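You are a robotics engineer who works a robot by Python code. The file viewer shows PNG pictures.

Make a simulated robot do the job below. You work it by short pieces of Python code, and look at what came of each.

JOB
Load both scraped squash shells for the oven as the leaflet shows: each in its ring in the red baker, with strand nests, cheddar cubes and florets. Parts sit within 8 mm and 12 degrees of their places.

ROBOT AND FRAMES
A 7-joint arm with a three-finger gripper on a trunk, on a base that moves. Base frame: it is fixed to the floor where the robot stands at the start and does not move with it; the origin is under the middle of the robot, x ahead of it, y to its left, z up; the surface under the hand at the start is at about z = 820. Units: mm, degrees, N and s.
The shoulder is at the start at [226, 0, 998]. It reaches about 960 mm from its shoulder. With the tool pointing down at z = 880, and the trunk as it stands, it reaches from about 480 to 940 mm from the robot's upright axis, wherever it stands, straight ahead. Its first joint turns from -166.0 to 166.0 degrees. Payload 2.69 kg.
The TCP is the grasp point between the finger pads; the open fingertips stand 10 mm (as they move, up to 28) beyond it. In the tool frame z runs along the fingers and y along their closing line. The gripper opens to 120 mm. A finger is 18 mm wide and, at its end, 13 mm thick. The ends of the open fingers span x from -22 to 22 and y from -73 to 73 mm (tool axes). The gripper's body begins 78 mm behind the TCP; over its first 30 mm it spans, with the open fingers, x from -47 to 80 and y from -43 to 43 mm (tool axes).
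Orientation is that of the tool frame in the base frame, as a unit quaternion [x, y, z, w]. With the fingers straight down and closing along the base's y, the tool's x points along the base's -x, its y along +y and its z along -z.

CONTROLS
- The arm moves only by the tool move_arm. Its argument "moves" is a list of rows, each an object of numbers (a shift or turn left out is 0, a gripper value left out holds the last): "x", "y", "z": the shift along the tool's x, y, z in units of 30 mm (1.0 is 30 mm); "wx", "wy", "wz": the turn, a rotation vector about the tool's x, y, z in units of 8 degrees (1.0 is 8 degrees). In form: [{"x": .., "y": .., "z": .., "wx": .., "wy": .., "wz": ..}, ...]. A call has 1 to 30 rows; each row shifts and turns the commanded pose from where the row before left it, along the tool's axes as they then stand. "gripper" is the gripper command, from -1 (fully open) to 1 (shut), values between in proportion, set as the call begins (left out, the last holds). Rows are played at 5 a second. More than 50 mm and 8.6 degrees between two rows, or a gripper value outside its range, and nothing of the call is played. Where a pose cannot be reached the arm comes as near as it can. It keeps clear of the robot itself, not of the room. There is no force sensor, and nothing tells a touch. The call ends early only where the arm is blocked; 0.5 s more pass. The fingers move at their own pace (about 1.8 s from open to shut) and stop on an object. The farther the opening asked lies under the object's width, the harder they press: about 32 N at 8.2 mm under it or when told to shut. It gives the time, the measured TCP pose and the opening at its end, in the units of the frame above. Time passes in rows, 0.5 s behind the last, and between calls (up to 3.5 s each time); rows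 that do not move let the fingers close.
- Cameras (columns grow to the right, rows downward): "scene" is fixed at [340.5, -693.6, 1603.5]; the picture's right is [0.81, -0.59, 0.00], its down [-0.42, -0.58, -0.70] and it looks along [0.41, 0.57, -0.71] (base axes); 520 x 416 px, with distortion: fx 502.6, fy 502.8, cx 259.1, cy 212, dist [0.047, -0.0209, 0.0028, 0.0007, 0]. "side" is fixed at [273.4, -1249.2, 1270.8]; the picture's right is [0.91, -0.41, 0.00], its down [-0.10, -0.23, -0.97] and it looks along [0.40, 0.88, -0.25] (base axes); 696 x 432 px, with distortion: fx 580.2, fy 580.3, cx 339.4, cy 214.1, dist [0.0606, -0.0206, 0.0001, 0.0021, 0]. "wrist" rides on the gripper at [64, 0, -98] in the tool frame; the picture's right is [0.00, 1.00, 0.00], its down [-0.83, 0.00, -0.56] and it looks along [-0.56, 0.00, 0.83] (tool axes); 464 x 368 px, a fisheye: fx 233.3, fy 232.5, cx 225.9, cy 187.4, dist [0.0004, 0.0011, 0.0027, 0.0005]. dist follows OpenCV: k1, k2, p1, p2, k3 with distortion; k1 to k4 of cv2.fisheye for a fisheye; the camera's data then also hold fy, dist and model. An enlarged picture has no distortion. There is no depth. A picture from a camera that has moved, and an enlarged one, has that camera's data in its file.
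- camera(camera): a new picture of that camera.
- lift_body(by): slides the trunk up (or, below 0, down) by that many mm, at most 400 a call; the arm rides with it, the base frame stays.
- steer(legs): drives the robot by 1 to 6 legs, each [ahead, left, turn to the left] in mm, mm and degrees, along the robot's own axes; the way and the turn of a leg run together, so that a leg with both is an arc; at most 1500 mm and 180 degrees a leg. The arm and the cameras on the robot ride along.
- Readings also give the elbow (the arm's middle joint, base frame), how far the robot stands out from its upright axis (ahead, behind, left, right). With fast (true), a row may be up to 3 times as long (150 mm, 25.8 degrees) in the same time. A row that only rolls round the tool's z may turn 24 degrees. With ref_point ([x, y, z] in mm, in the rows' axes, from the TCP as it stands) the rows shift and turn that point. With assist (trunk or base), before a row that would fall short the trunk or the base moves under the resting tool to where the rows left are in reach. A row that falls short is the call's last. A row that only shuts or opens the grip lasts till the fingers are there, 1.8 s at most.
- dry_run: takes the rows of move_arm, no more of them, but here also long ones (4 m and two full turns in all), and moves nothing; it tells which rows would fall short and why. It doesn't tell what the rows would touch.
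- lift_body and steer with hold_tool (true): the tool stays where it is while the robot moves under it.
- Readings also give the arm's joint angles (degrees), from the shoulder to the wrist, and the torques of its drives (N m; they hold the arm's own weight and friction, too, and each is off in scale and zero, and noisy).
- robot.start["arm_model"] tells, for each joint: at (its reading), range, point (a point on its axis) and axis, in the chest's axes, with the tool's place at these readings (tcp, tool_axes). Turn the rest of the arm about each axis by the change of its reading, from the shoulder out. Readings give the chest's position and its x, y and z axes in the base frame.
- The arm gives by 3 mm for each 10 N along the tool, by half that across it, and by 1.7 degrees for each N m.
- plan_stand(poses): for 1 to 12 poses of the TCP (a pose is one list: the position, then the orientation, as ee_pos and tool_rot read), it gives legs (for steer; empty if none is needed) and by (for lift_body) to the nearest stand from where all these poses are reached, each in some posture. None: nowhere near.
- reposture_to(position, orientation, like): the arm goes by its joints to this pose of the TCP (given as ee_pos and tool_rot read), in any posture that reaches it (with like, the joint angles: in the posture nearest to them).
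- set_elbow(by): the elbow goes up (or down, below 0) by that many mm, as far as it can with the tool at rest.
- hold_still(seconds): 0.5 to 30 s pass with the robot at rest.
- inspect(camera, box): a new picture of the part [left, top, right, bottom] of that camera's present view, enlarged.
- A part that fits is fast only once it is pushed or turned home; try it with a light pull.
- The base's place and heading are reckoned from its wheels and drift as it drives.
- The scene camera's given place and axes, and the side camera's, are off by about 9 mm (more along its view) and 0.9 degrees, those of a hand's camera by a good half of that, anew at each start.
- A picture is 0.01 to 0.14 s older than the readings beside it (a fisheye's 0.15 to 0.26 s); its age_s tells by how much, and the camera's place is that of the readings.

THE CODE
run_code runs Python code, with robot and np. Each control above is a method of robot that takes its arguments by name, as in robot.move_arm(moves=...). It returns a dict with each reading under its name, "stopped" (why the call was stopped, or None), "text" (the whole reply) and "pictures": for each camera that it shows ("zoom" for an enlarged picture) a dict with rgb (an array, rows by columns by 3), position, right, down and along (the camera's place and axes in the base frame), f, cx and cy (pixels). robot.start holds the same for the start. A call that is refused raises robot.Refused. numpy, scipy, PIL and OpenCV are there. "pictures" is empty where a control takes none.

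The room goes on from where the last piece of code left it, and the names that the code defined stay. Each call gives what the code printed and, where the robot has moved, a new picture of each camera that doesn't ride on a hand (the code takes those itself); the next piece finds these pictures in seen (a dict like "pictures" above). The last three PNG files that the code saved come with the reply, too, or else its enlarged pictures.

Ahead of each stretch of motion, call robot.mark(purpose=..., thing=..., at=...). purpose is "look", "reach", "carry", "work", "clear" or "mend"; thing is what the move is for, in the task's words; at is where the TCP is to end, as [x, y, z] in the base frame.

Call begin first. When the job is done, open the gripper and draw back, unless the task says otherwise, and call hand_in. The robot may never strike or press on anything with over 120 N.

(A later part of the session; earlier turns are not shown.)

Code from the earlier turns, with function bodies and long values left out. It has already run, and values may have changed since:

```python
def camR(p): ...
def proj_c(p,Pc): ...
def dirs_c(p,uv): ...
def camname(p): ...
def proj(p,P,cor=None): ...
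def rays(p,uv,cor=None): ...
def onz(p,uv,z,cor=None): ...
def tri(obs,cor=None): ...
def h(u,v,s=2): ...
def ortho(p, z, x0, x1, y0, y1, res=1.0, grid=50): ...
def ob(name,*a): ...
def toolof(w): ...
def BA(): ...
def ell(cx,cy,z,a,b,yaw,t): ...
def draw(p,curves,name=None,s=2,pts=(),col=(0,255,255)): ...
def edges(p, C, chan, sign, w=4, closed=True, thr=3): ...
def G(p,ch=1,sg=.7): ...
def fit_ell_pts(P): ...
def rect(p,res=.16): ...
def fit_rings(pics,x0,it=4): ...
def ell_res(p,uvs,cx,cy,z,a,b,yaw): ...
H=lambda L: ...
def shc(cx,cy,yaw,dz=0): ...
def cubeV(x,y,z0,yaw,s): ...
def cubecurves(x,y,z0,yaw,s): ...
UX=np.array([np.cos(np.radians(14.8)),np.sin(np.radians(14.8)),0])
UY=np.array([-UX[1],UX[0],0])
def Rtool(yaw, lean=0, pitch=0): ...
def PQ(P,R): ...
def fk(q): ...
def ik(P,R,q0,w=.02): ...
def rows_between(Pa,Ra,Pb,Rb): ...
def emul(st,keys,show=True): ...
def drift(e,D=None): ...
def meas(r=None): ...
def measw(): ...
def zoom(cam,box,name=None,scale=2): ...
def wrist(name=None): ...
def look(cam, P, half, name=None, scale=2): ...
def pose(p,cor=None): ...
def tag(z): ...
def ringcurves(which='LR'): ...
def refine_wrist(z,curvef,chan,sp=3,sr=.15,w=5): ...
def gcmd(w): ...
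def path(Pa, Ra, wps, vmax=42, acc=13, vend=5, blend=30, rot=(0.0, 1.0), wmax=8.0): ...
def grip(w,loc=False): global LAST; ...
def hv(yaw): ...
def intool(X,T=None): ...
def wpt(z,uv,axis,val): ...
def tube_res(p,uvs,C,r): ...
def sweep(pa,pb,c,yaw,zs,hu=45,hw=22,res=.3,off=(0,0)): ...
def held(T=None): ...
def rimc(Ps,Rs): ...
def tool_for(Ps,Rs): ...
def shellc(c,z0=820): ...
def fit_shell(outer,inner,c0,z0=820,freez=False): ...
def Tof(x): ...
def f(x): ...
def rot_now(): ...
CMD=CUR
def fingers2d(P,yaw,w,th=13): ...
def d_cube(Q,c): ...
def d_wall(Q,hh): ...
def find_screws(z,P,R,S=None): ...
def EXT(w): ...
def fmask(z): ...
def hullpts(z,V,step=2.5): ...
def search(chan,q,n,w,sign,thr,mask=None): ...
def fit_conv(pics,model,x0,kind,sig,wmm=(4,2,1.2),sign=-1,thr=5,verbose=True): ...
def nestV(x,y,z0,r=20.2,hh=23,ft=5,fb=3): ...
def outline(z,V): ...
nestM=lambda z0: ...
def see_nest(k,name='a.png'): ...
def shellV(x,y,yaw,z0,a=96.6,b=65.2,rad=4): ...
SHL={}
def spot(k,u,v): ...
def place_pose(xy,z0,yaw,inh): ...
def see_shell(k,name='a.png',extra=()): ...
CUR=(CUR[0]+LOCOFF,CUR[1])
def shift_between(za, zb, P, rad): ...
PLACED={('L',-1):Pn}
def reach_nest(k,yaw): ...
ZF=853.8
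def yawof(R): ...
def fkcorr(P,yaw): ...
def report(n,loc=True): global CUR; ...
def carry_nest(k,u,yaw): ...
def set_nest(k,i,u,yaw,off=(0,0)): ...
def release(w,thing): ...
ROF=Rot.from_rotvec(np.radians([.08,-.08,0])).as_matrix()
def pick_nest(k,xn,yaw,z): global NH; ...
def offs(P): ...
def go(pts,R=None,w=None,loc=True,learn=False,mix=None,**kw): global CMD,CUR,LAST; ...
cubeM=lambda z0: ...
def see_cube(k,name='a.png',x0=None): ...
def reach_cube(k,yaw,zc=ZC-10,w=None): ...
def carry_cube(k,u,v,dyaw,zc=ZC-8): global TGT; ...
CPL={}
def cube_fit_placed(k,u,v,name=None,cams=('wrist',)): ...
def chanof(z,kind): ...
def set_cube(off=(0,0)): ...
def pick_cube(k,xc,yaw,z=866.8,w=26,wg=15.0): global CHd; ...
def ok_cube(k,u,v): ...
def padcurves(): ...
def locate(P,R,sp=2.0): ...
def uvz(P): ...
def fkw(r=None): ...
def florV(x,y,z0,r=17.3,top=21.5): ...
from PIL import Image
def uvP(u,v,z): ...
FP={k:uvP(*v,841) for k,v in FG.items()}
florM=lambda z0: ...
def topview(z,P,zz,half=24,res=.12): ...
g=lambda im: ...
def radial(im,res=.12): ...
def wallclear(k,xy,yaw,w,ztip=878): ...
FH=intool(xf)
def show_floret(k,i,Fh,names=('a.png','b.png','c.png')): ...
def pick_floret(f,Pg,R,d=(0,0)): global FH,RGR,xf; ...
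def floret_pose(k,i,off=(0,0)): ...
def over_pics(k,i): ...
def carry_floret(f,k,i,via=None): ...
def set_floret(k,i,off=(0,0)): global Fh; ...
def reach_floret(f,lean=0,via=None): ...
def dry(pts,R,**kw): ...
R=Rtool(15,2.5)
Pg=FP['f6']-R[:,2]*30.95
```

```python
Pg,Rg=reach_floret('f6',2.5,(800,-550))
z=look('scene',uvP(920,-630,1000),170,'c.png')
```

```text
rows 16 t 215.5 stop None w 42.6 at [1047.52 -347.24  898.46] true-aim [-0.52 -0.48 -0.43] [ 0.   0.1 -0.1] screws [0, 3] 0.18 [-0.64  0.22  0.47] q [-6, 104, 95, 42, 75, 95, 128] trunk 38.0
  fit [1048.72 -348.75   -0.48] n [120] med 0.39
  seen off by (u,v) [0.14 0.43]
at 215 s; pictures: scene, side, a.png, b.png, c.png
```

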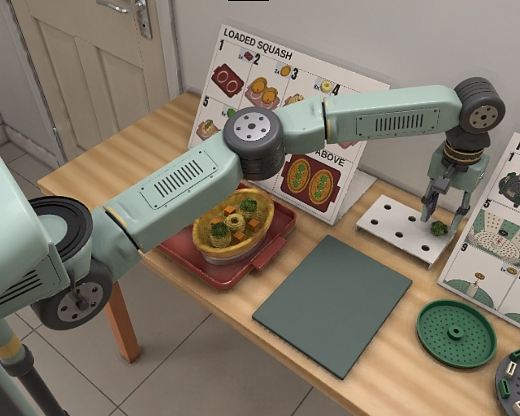

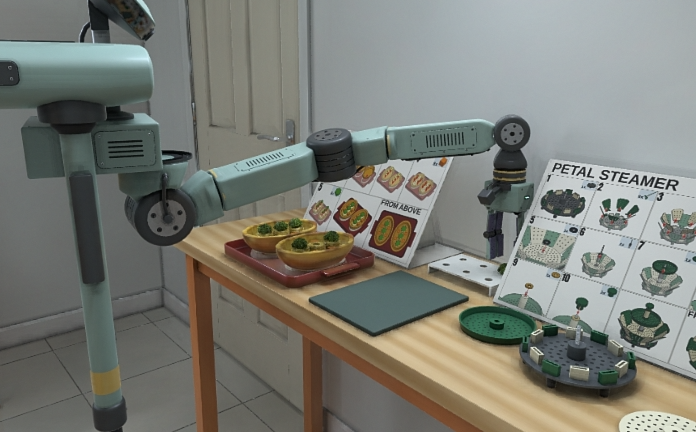

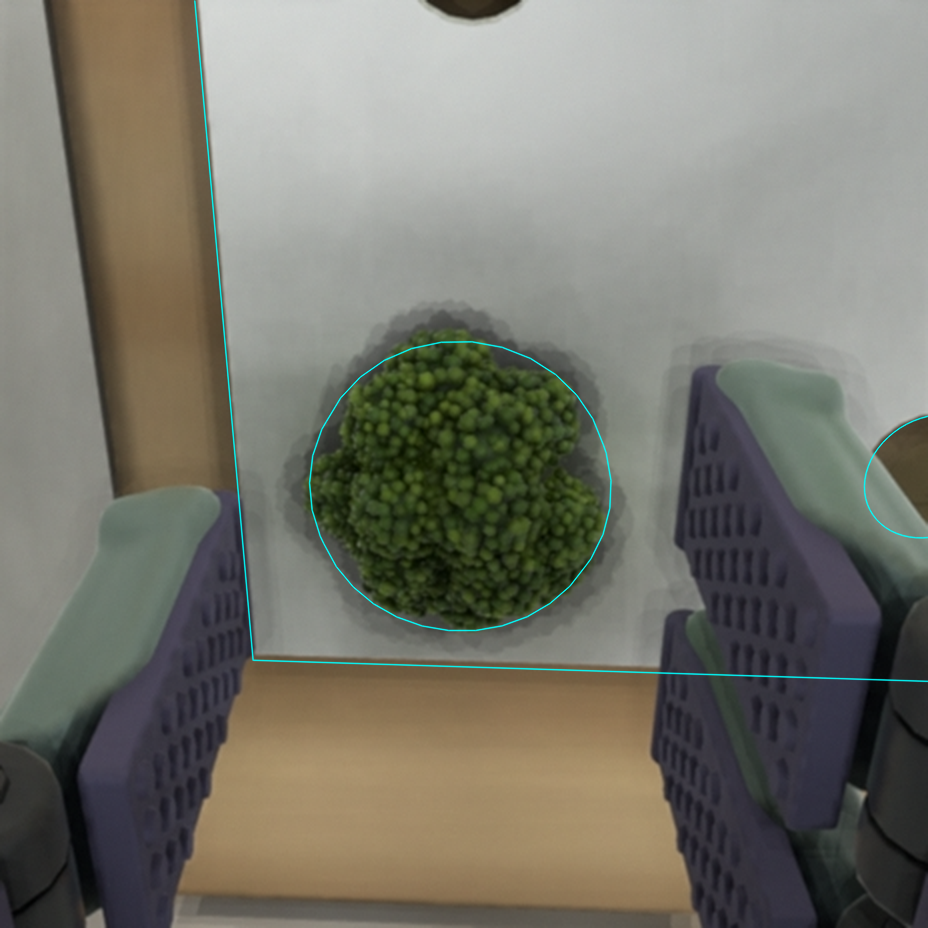

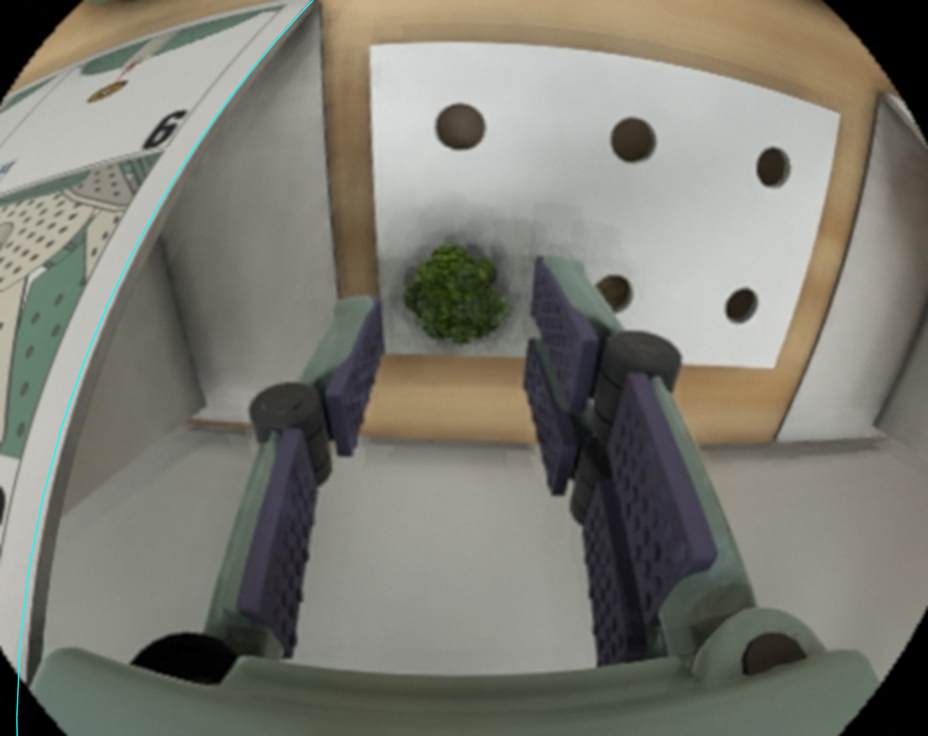

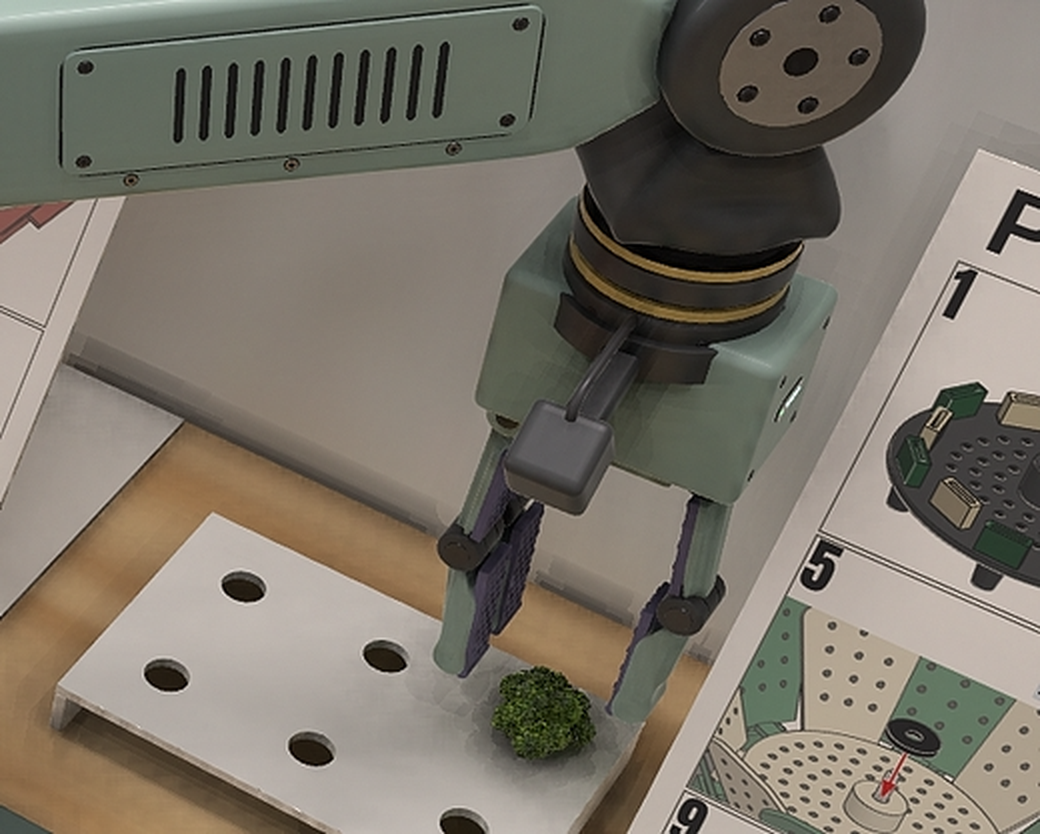

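```python
pick_floret('f6',Pg-[0,0,.3],Rg,(0,0))
```

```text
rows 4 t 216.7 stop None w 42.6 at [1047.58 -348.52  872.32] true-aim [-0.77 -0.63  0.6 ] [-0.   0.1 -0.1] screws [0, 3] 0.31 [-0.65  0.2  -0.22] q [-7, 102, 96, 45, 76, 93, 127] trunk 38.0
rows 1 t 217.4 stop None w 35.7 at [1047.86 -348.11  872.31] true-aim [ 0.28  0.41 -0.01] [-0.  0.  0.] screws [0, 3] 0.29 [-0.54  0.19  0.73] q [-7, 102, 96, 45, 76, 93, 127] trunk 38.0
crown base in tool [-0.61  0.04 31.33]
at 217 s; pictures: scene, side, a.png, b.png
```

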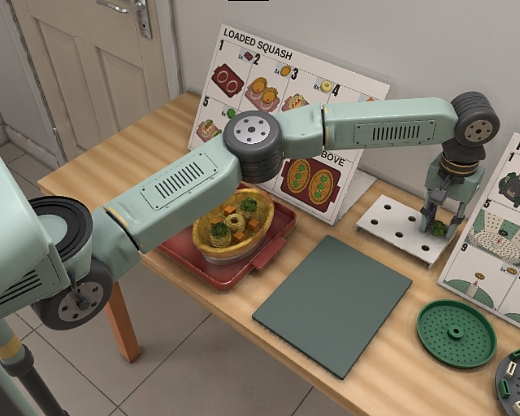

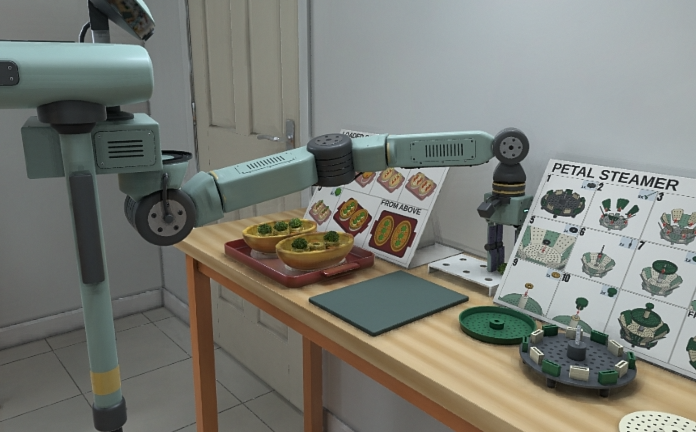

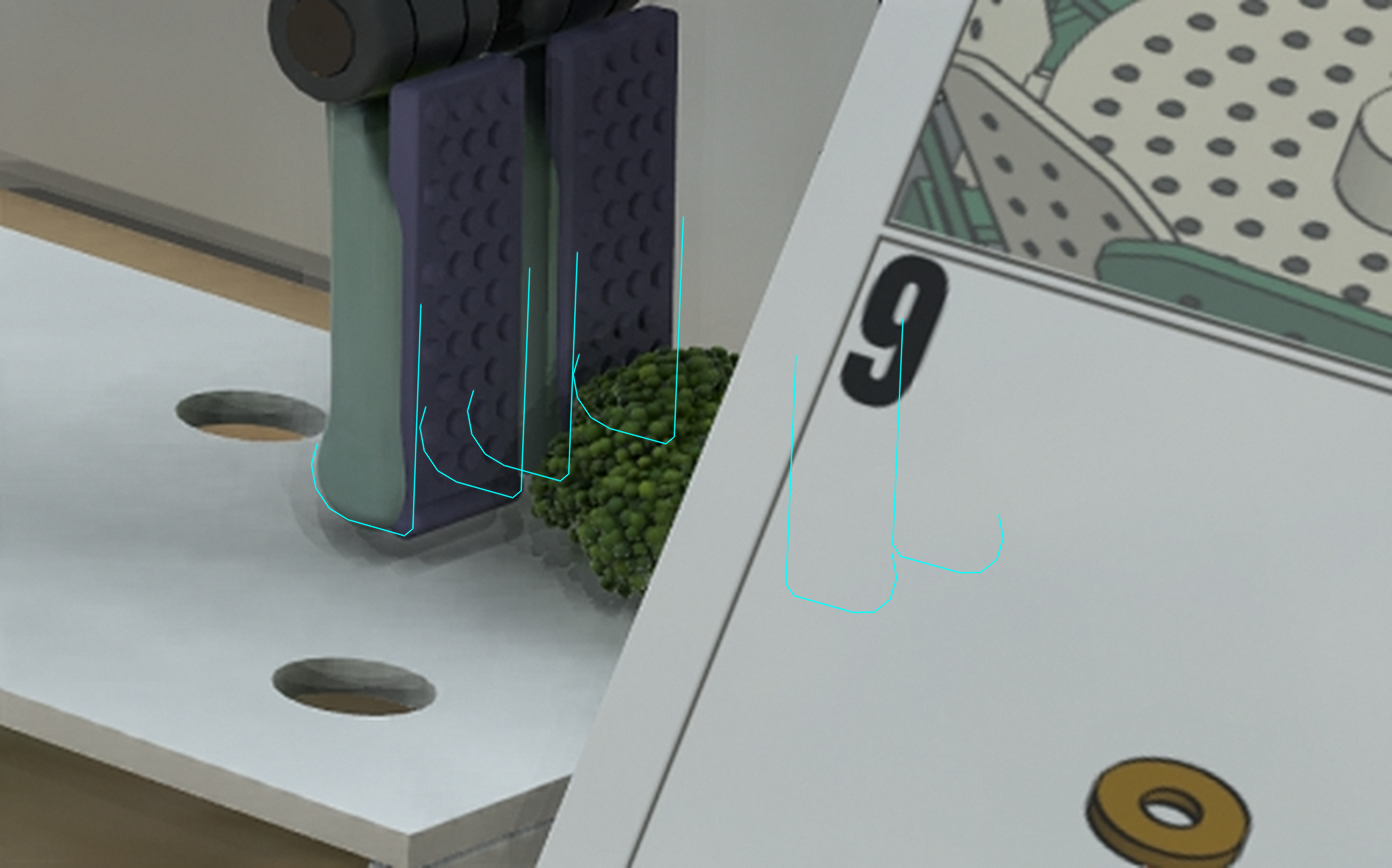

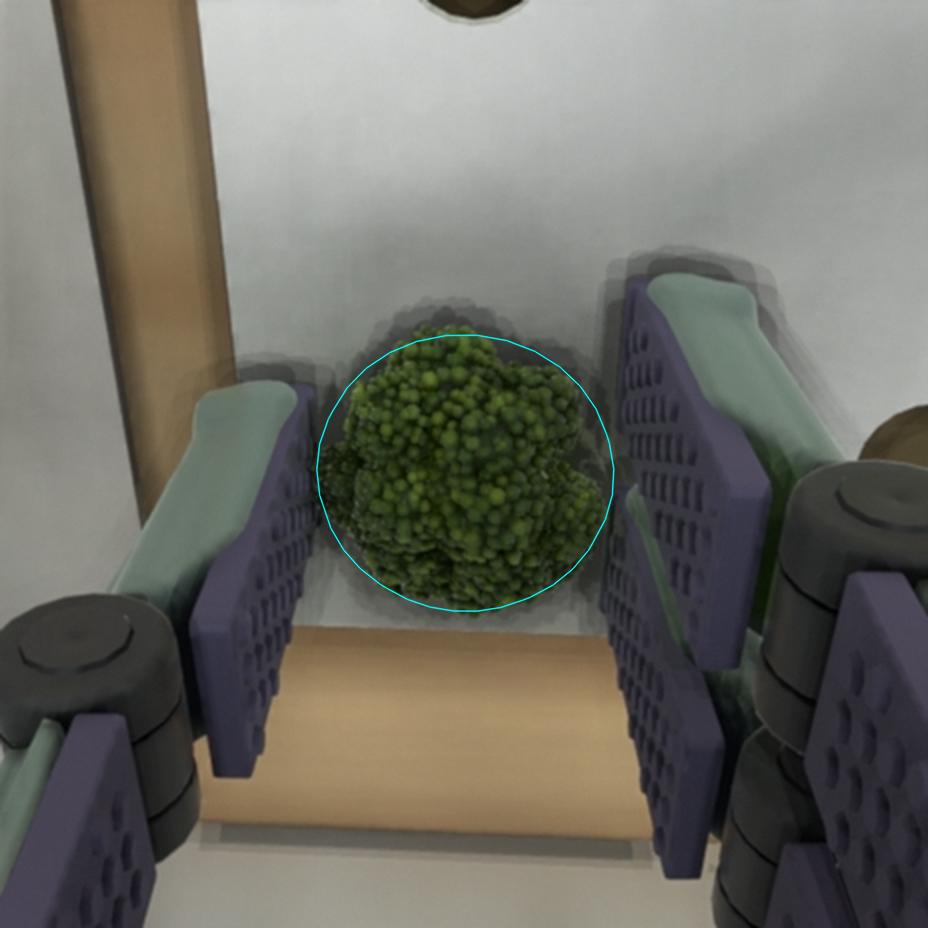

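```python
FH[0]=-.2; FH[1]=-.2
Pp,Rp=floret_pose('R',0)
dry([CUR[0]-CUR[1][:,2]*80,uvP(810,-530,958),[*Pp[:2],958],Pp+[0,0,26]],Rp,blend=[38,70,20],rot=(.3,.9))
carry_floret('f6','R',0,via=(810,-530))
```

```text
15 every row is in reach
rows 15 t 220.7 stop None w 35.7 at [ 720.06 -105.85  934.53] true-aim [-1.23 -0.57  1.14] [-0.   0.1 -0.2] screws [4, 4] 0.23 [ 0.2  0.  -0.5] q [-78, 104, 66, 129, 63, 97, 110] trunk 38.0
crown base [ 720.48 -107.36  903.24] minus nest [-1.31 -0.59]
at 221 s; pictures: scene, side, a.png, b.png, c.png
```

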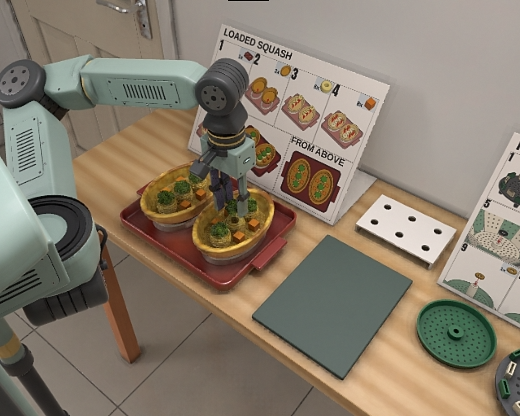

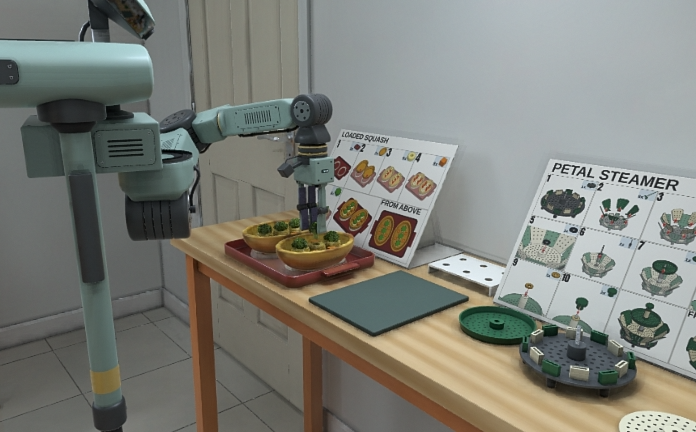

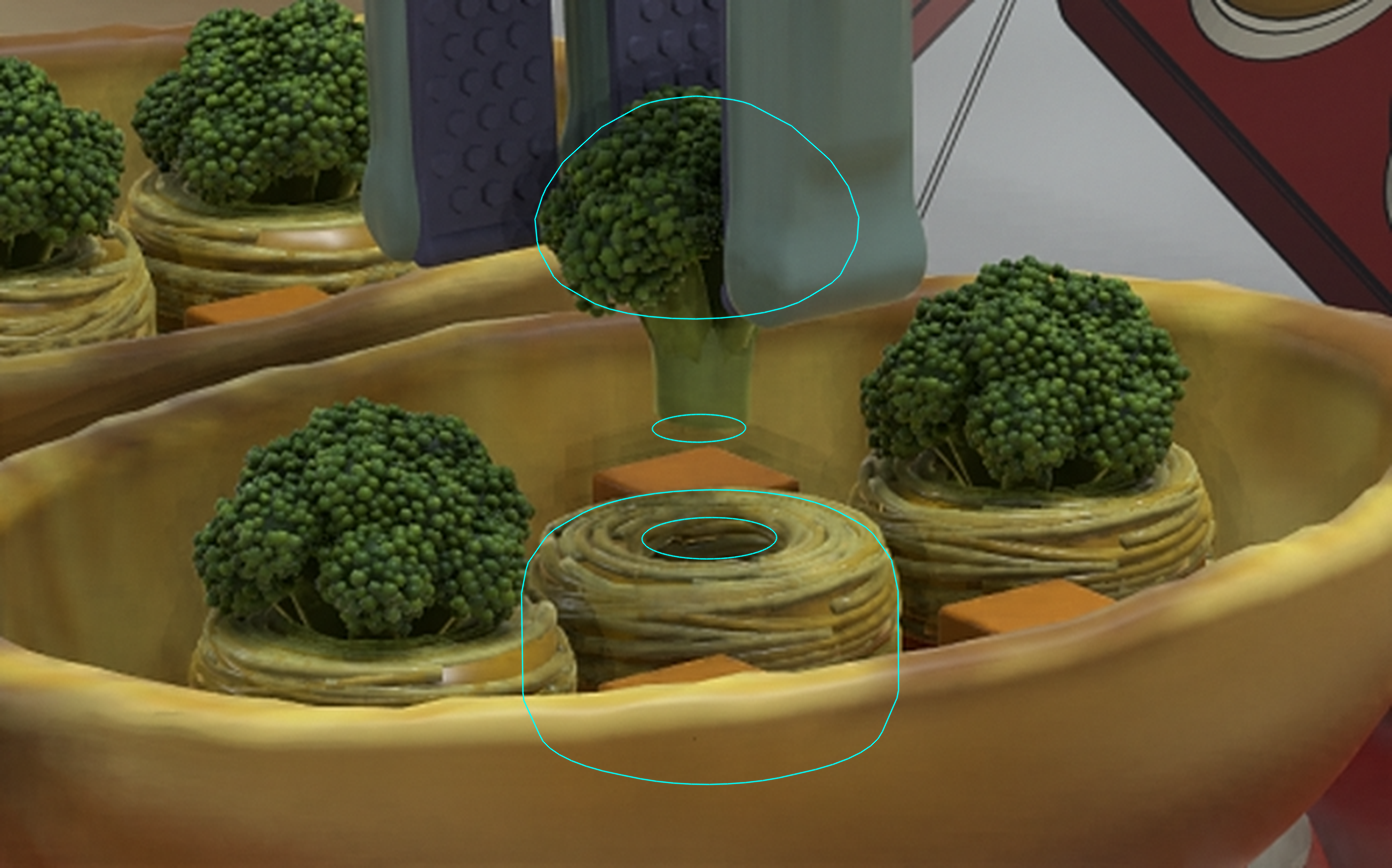

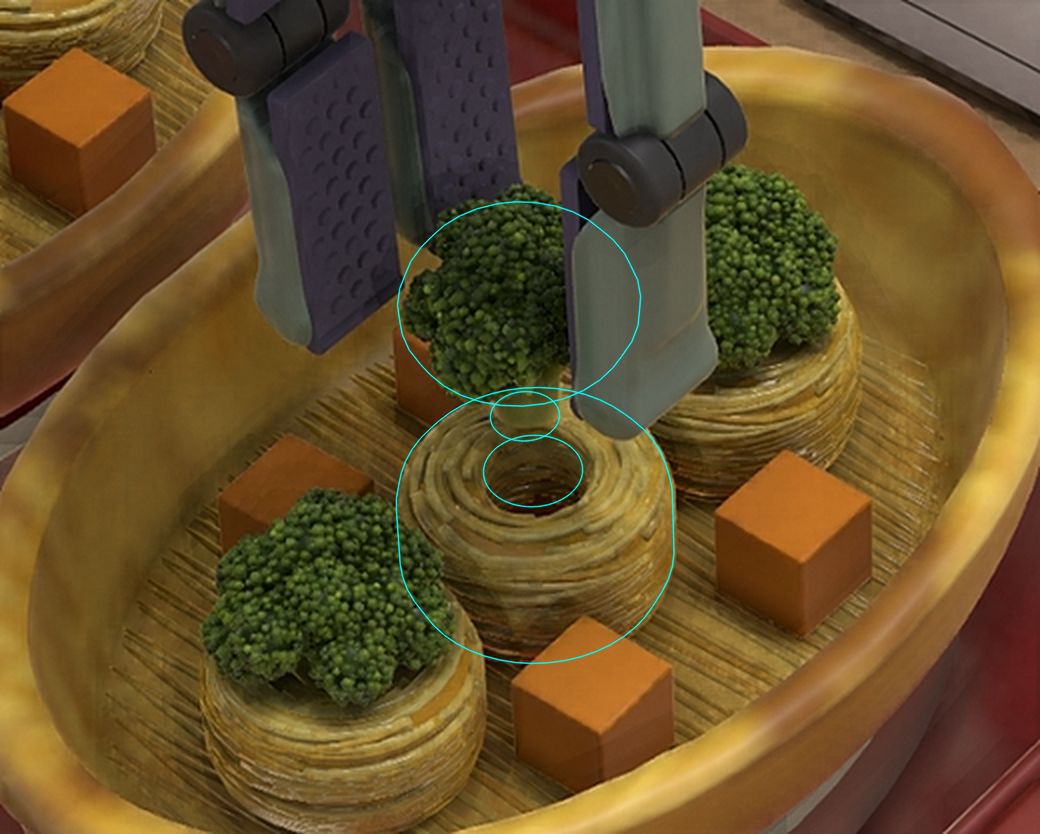

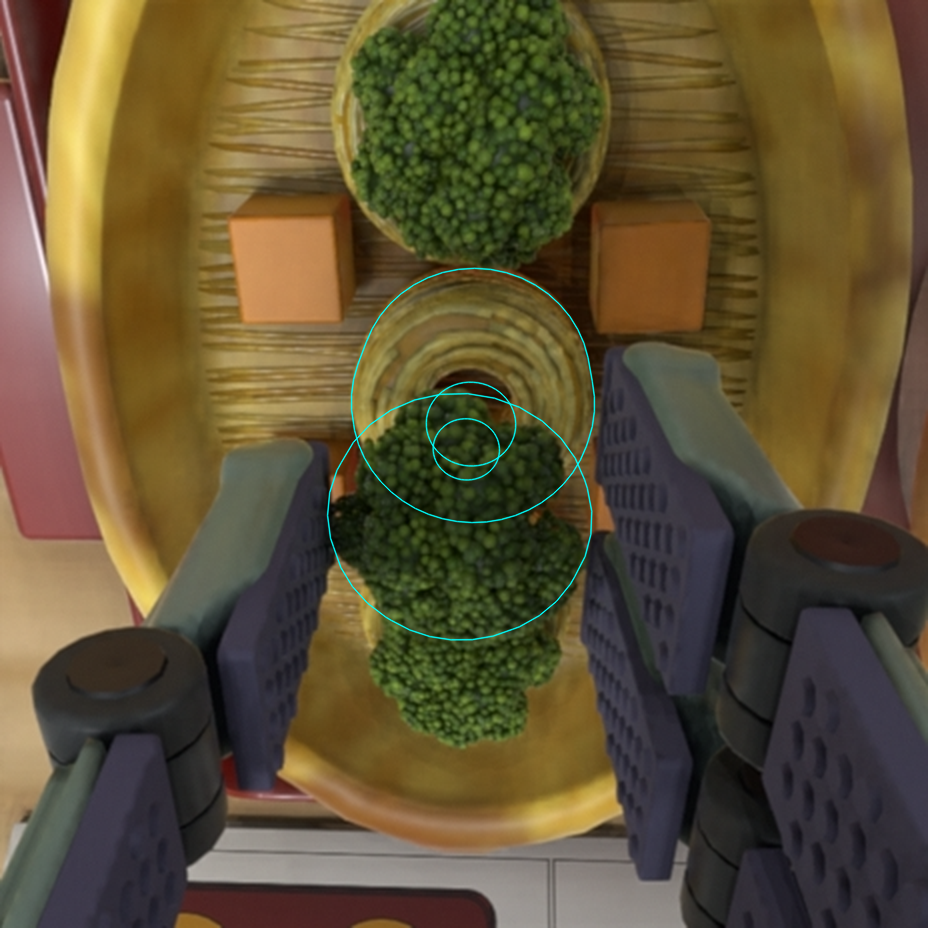

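```python
ZN=876.0
print(set_floret('R',0,(-.3,-.3)))
```

```text
rows 4 t 221.8 stop None w 35.7 at [ 722.46 -104.97  907.21] true-aim [ 1.47  0.62 -0.23] [-0.   0.1 -0.2] screws [4, 4] 0.21 [ 0.2   0.23 -0.48] q [-78, 102, 70, 130, 67, 95, 110] trunk 38.0
crown base [ 722.92 -106.47  875.92] minus nest [1.43 0.6 ]
rows 1 t 222.4 stop None w 42.0 at [ 722.41 -105.14  907.12] true-aim [-0.05 -0.17 -0.1 ] [ 0. -0. -0.] screws [4, 4] 0.22 [ 0.6   0.25 -0.14] q [-78, 102, 70, 130, 67, 95, 110] trunk 38.0
True
at 222 s; pictures: scene, side, a.png, b.png, c.png
```

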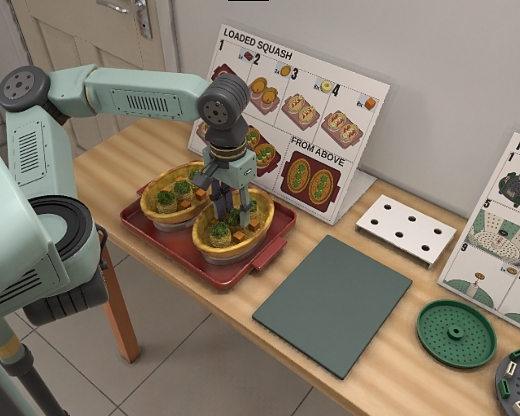

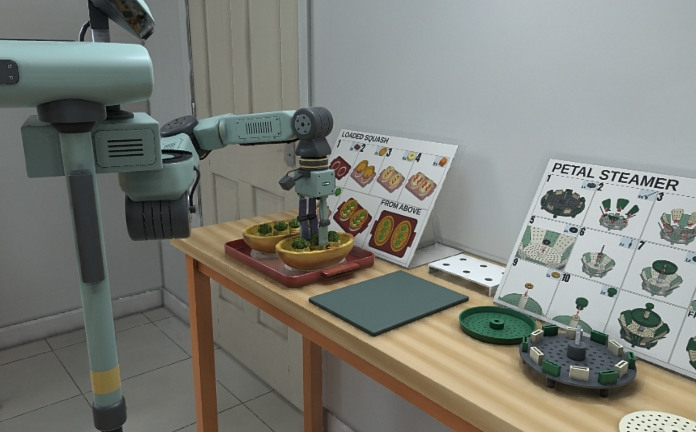

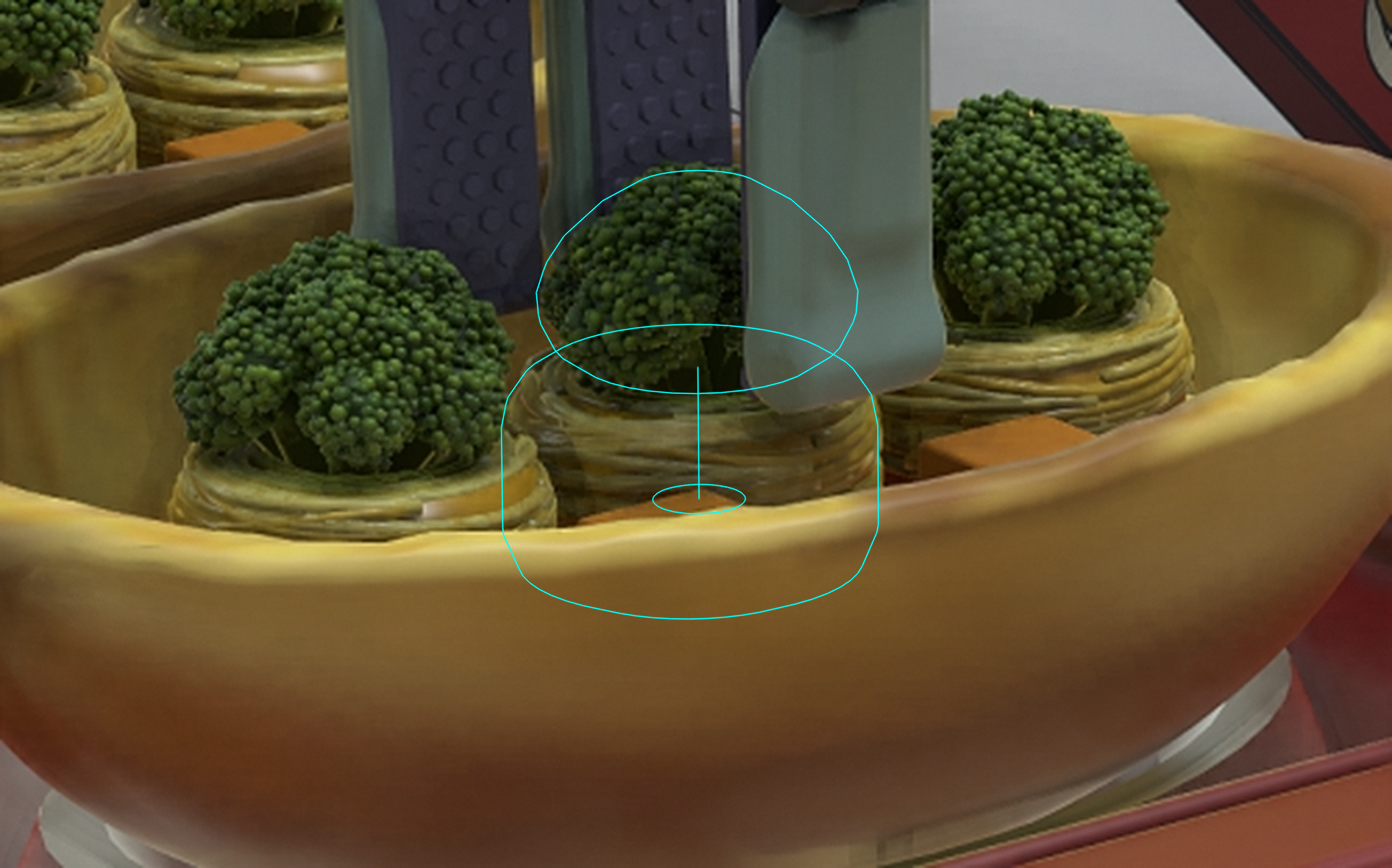

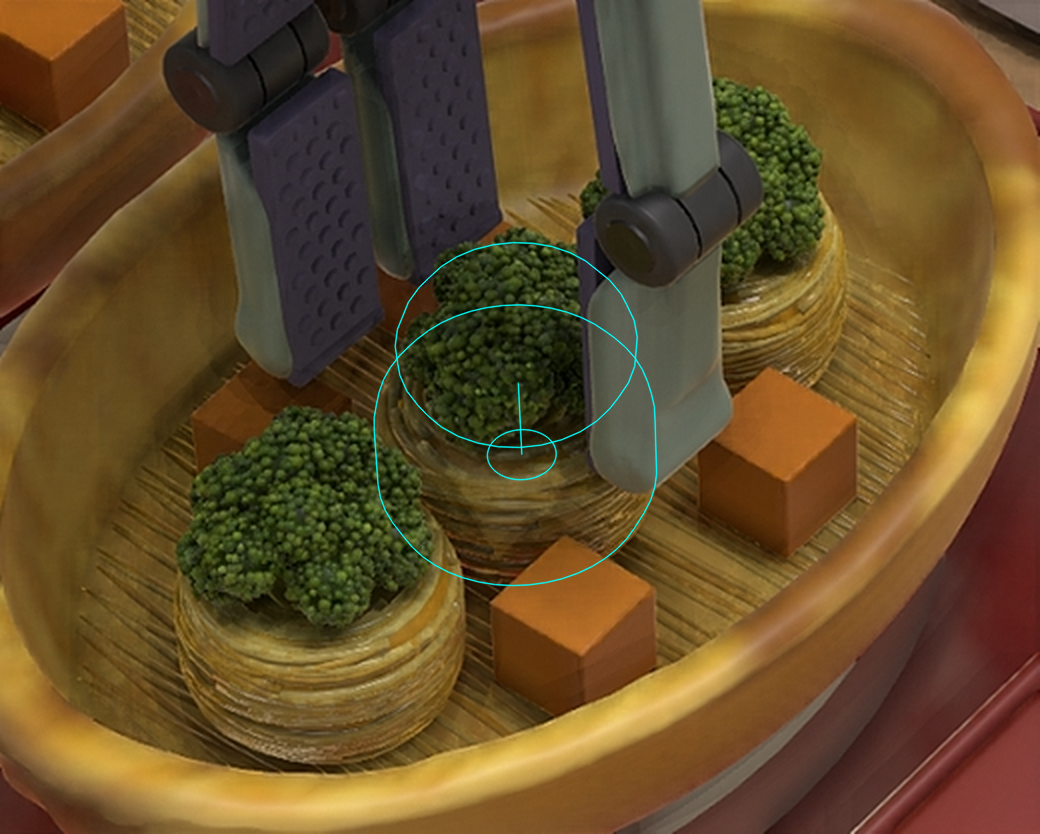

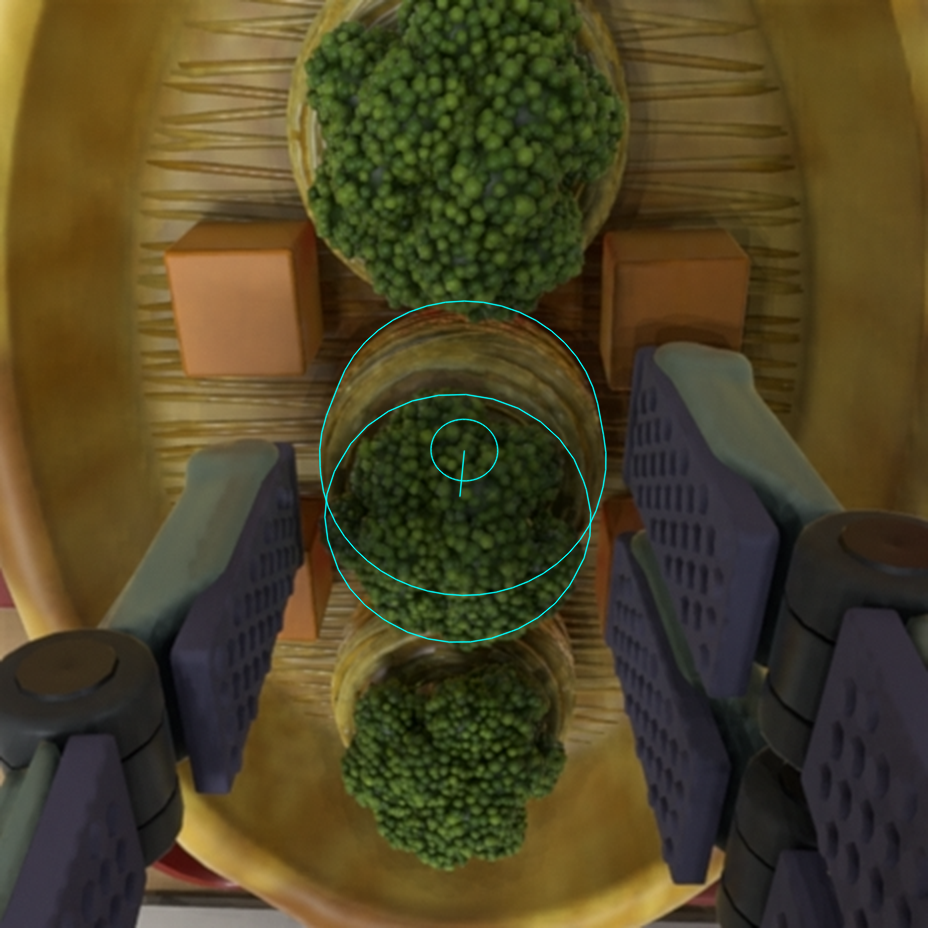

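```python
Pe=np.array([700,-55,1050.])
R=Rtool(15)
dry([[*CUR[0][:2],985],Pe],R,blend=[40],rot=(.3,1))
robot.mark(purpose='clear',thing='floret',at=Pe.tolist())
go([[*CUR[0][:2],985],Pe],R,w=120,blend=[40],rot=(.3,1),vmax=28,acc=9)
C0=np.array([702,-38,870.])
WFIN=look('wrist',C0,175,'a.png'); SFIN=look('scene',C0,175,'b.png'); DFIN=look('side',C0,165,'c.png')
```

```text
7 every row is in reach
rows 9 t 224.7 stop None w 119.7 at [ 700.55  -55.77 1049.82] true-aim [ 0.55 -0.77 -0.18] [-0.1 -0.1 -0. ] screws [4, 4] 0.2 [ 0.37 -0.23 -1.1 ] q [-82, 109, 53, 118, 53, 110, 116] trunk 38.0
at 225 s; pictures: scene, side, a.png, b.png, c.png
```

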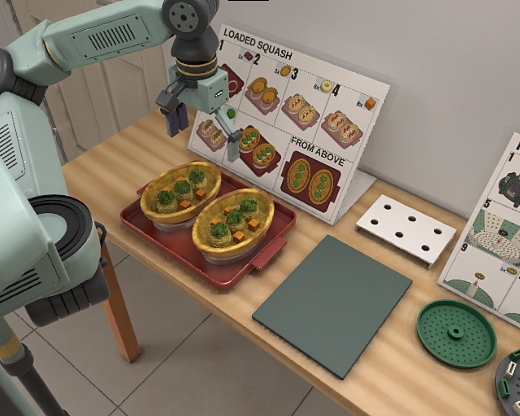

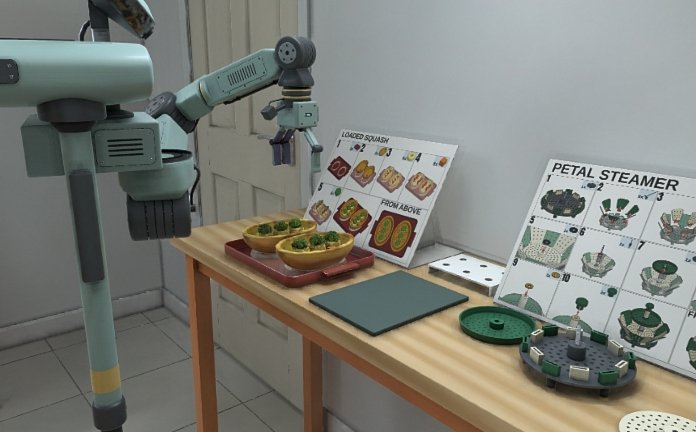

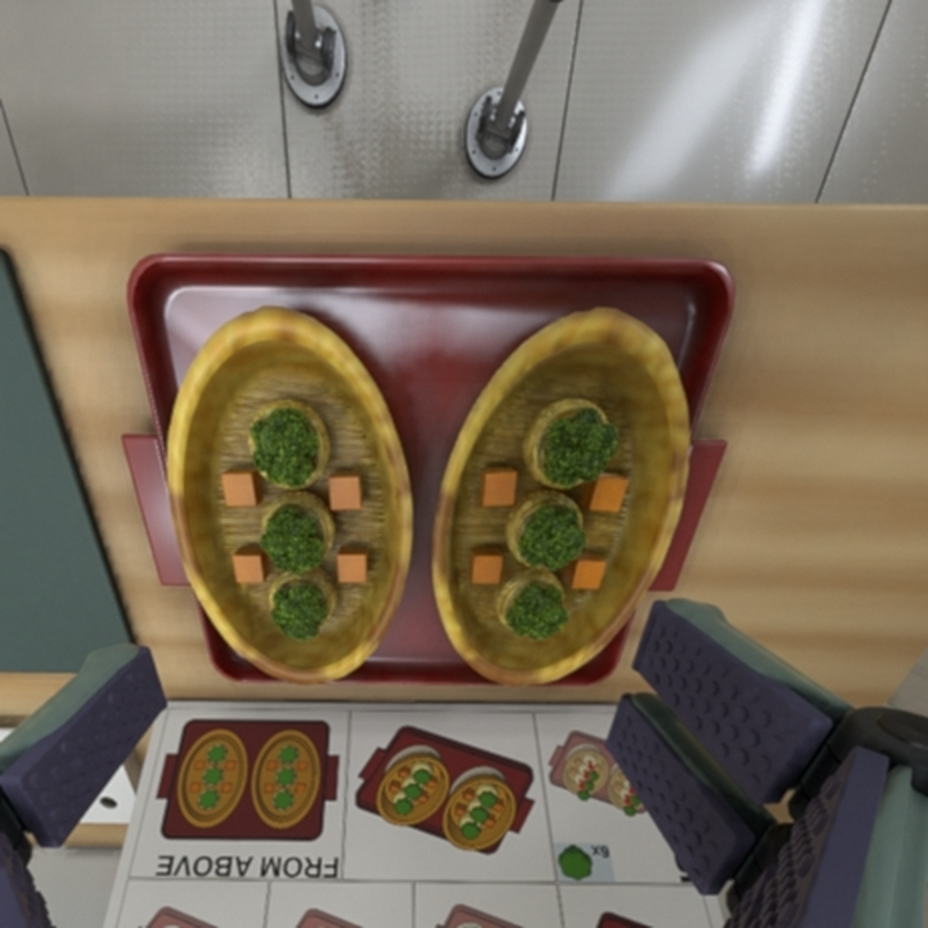

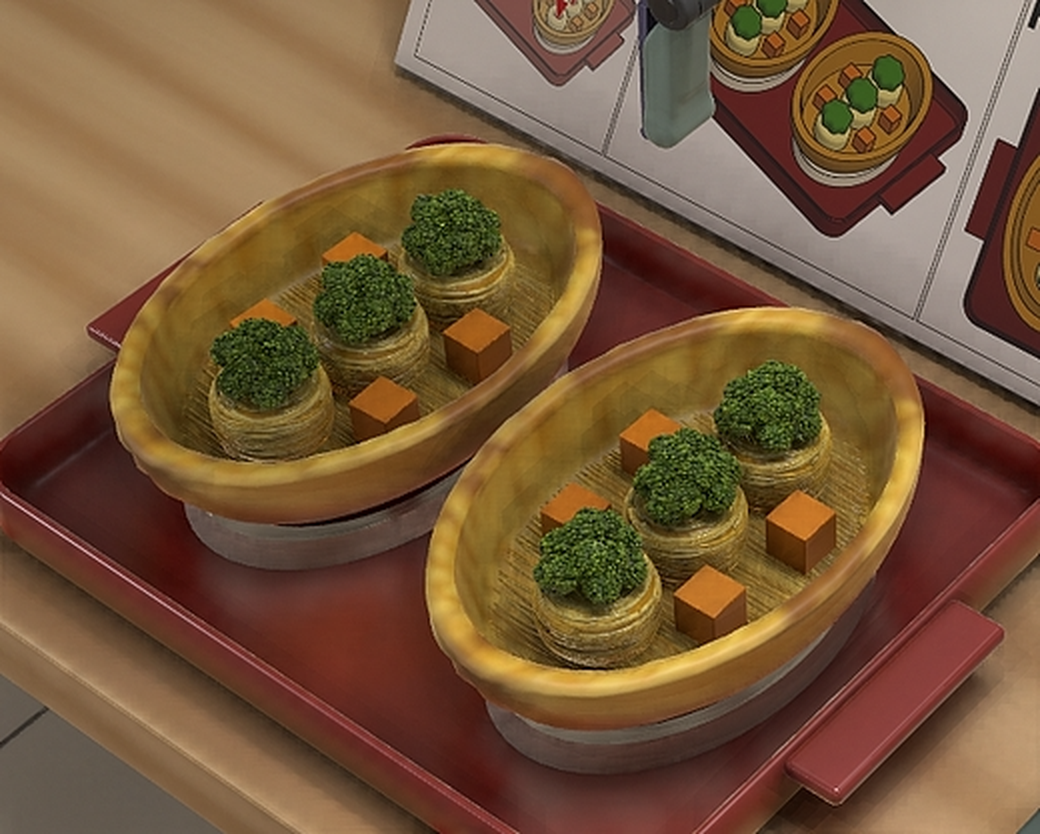

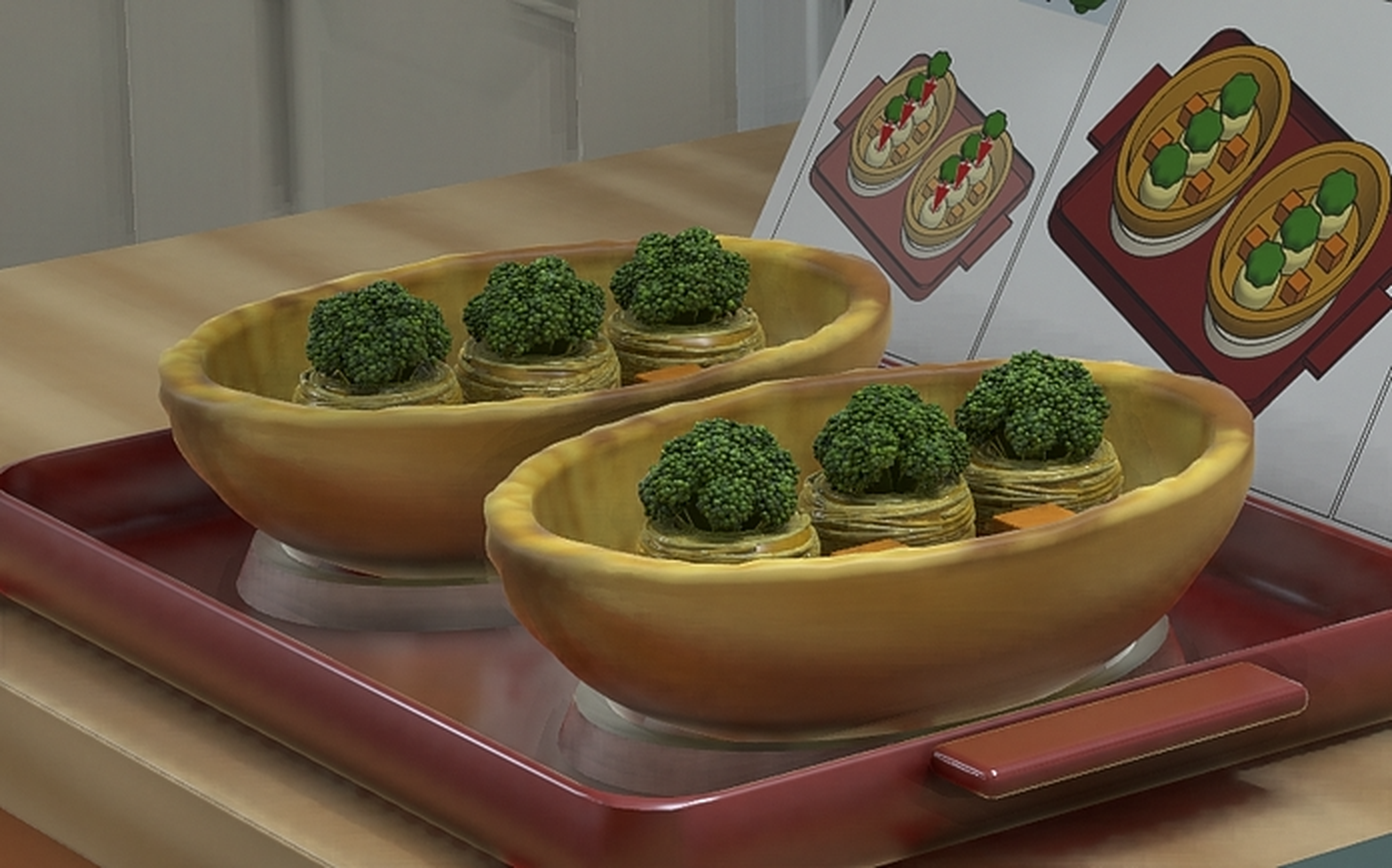

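```python
curves={}
for k in 'LR':
    c=SHL[k]; P=[*c[:2],875]
    pics=[look('scene',P,125),look('side',P,125),look('wrist',P,115)]
    x=fit_conv([pics[0],pics[2]],lambda x:shellV(x[0],x[1],x[2],c[3],c[4],c[5]),c[:3],'shell',[3,3,3],wmm=(3,2,2),verbose=False)
    rg=np.array({'L':(683.9,29.85),'R':(719.9,-106.8)}[k]); print(k,'shell - ring',(x[:2]-rg).round(1),'yaw',round(x[2]-14.8,1))
    nom=lambda u,v:rg+u*UX[:2]+v*UY[:2]; cv=[]
    for i in (-1,0,1):
        N=nom(44.8*i,0); f=fit_conv(pics,lambda x:florV(x[0],x[1],x[2]),[*PLACED[(k,i)][:2],876.3],'green',[4,4,3],verbose=False)
        print('  floret',i,'off place',(f[:2]-N).round(1),'base z',f[2].round(1),' nest off place',(PLACED[(k,i)][:2]-N).round(1))
        cv+=[outline(pics[2],florV(*N,876.3)),outline(pics[2],nestM(ZF)([*N,0]))]
    for su in (-1,1):
        for sv in (-1,1):
            N=nom(22.4*su,30.6*sv); cv.append(np.array([[*(N+8.5*a*UX[:2]+8.5*b*UY[:2]),ZF+17] for a,b in ((1,1),(1,-1),(-1,-1),(-1,1),(1,1))]))
    curves[k]=draw(pics[2],cv,None,s=2)
print(CPL)
Image.fromarray(np.hstack([curves['R'],curves['L']])).save('a.png')
s=robot.camera(camera='scene')['pictures']['scene']['rgb']; s0=robot.start['pictures']['scene']['rgb']
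d=robot.camera(camera='side')['pictures']['side']['rgb']; d0=robot.start['pictures']['side']['rgb']
mixim=lambda a,b:np.dstack([a.mean(2),b.mean(2),b.mean(2)]).astype(np.uint8)
Image.fromarray(mixim(s0,s)).resize((1040,832),Image.LANCZOS).save('b.png'); Image.fromarray(mixim(d0,d)).resize((1392,864),Image.LANCZOS).save('c.png')
```

```text
L shell - ring [1.  0.6] yaw -2.9
  floret -1 off place [1.2 2.9] base z 876.8  nest off place [1.7 3.4]
  floret 0 off place [ 0.2 -1.2] base z 876.7  nest off place [0.6 0.2]
  floret 1 off place [-1.3 -1.7] base z 877.0  nest off place [-1.1 -1. ]
R shell - ring [ 1.5 -0.1] yaw -1.4
  floret -1 off place [3.1 1.3] base z 876.2  nest off place [ 3.4 -0.3]
  floret 0 off place [4.3 1. ] base z 875.8  nest off place [1.9 0. ]
  floret 1 off place [ 0.6 -0.5] base z 876.5  nest off place [ 0.1 -0.8]
{('L', np.float64(-22.4), np.float64(-30.6)): array([670.59,  -3.44,  14.74]), ('R', np.float64(-22.4), np.float64(-30.6)): array([ 707.71, -141.01,   15.49]), ('L', np.float64(22.4), np.float64(-30.6)): array([713.12,   5.88,  14.96]), ('R', np.float64(22.4), np.float64(-30.6)): array([ 749.98, -131.58,   14.46]), ('L', np.float64(22.4), np.float64(30.6)): array([700.53,  65.72,  14.  ]), ('R', np.float64(22.4), np.float64(30.6)): array([734.27, -71.48,  15.05]), ('L', np.float64(-22.4), np.float64(30.6)): array([656.79,  54.11,  12.44]), ('R', np.float64(-22.4), np.float64(30.6)): array([693.7 , -85.06,  18.3 ])}
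at 225 s; pictures: a.png, b.png, c.png
```

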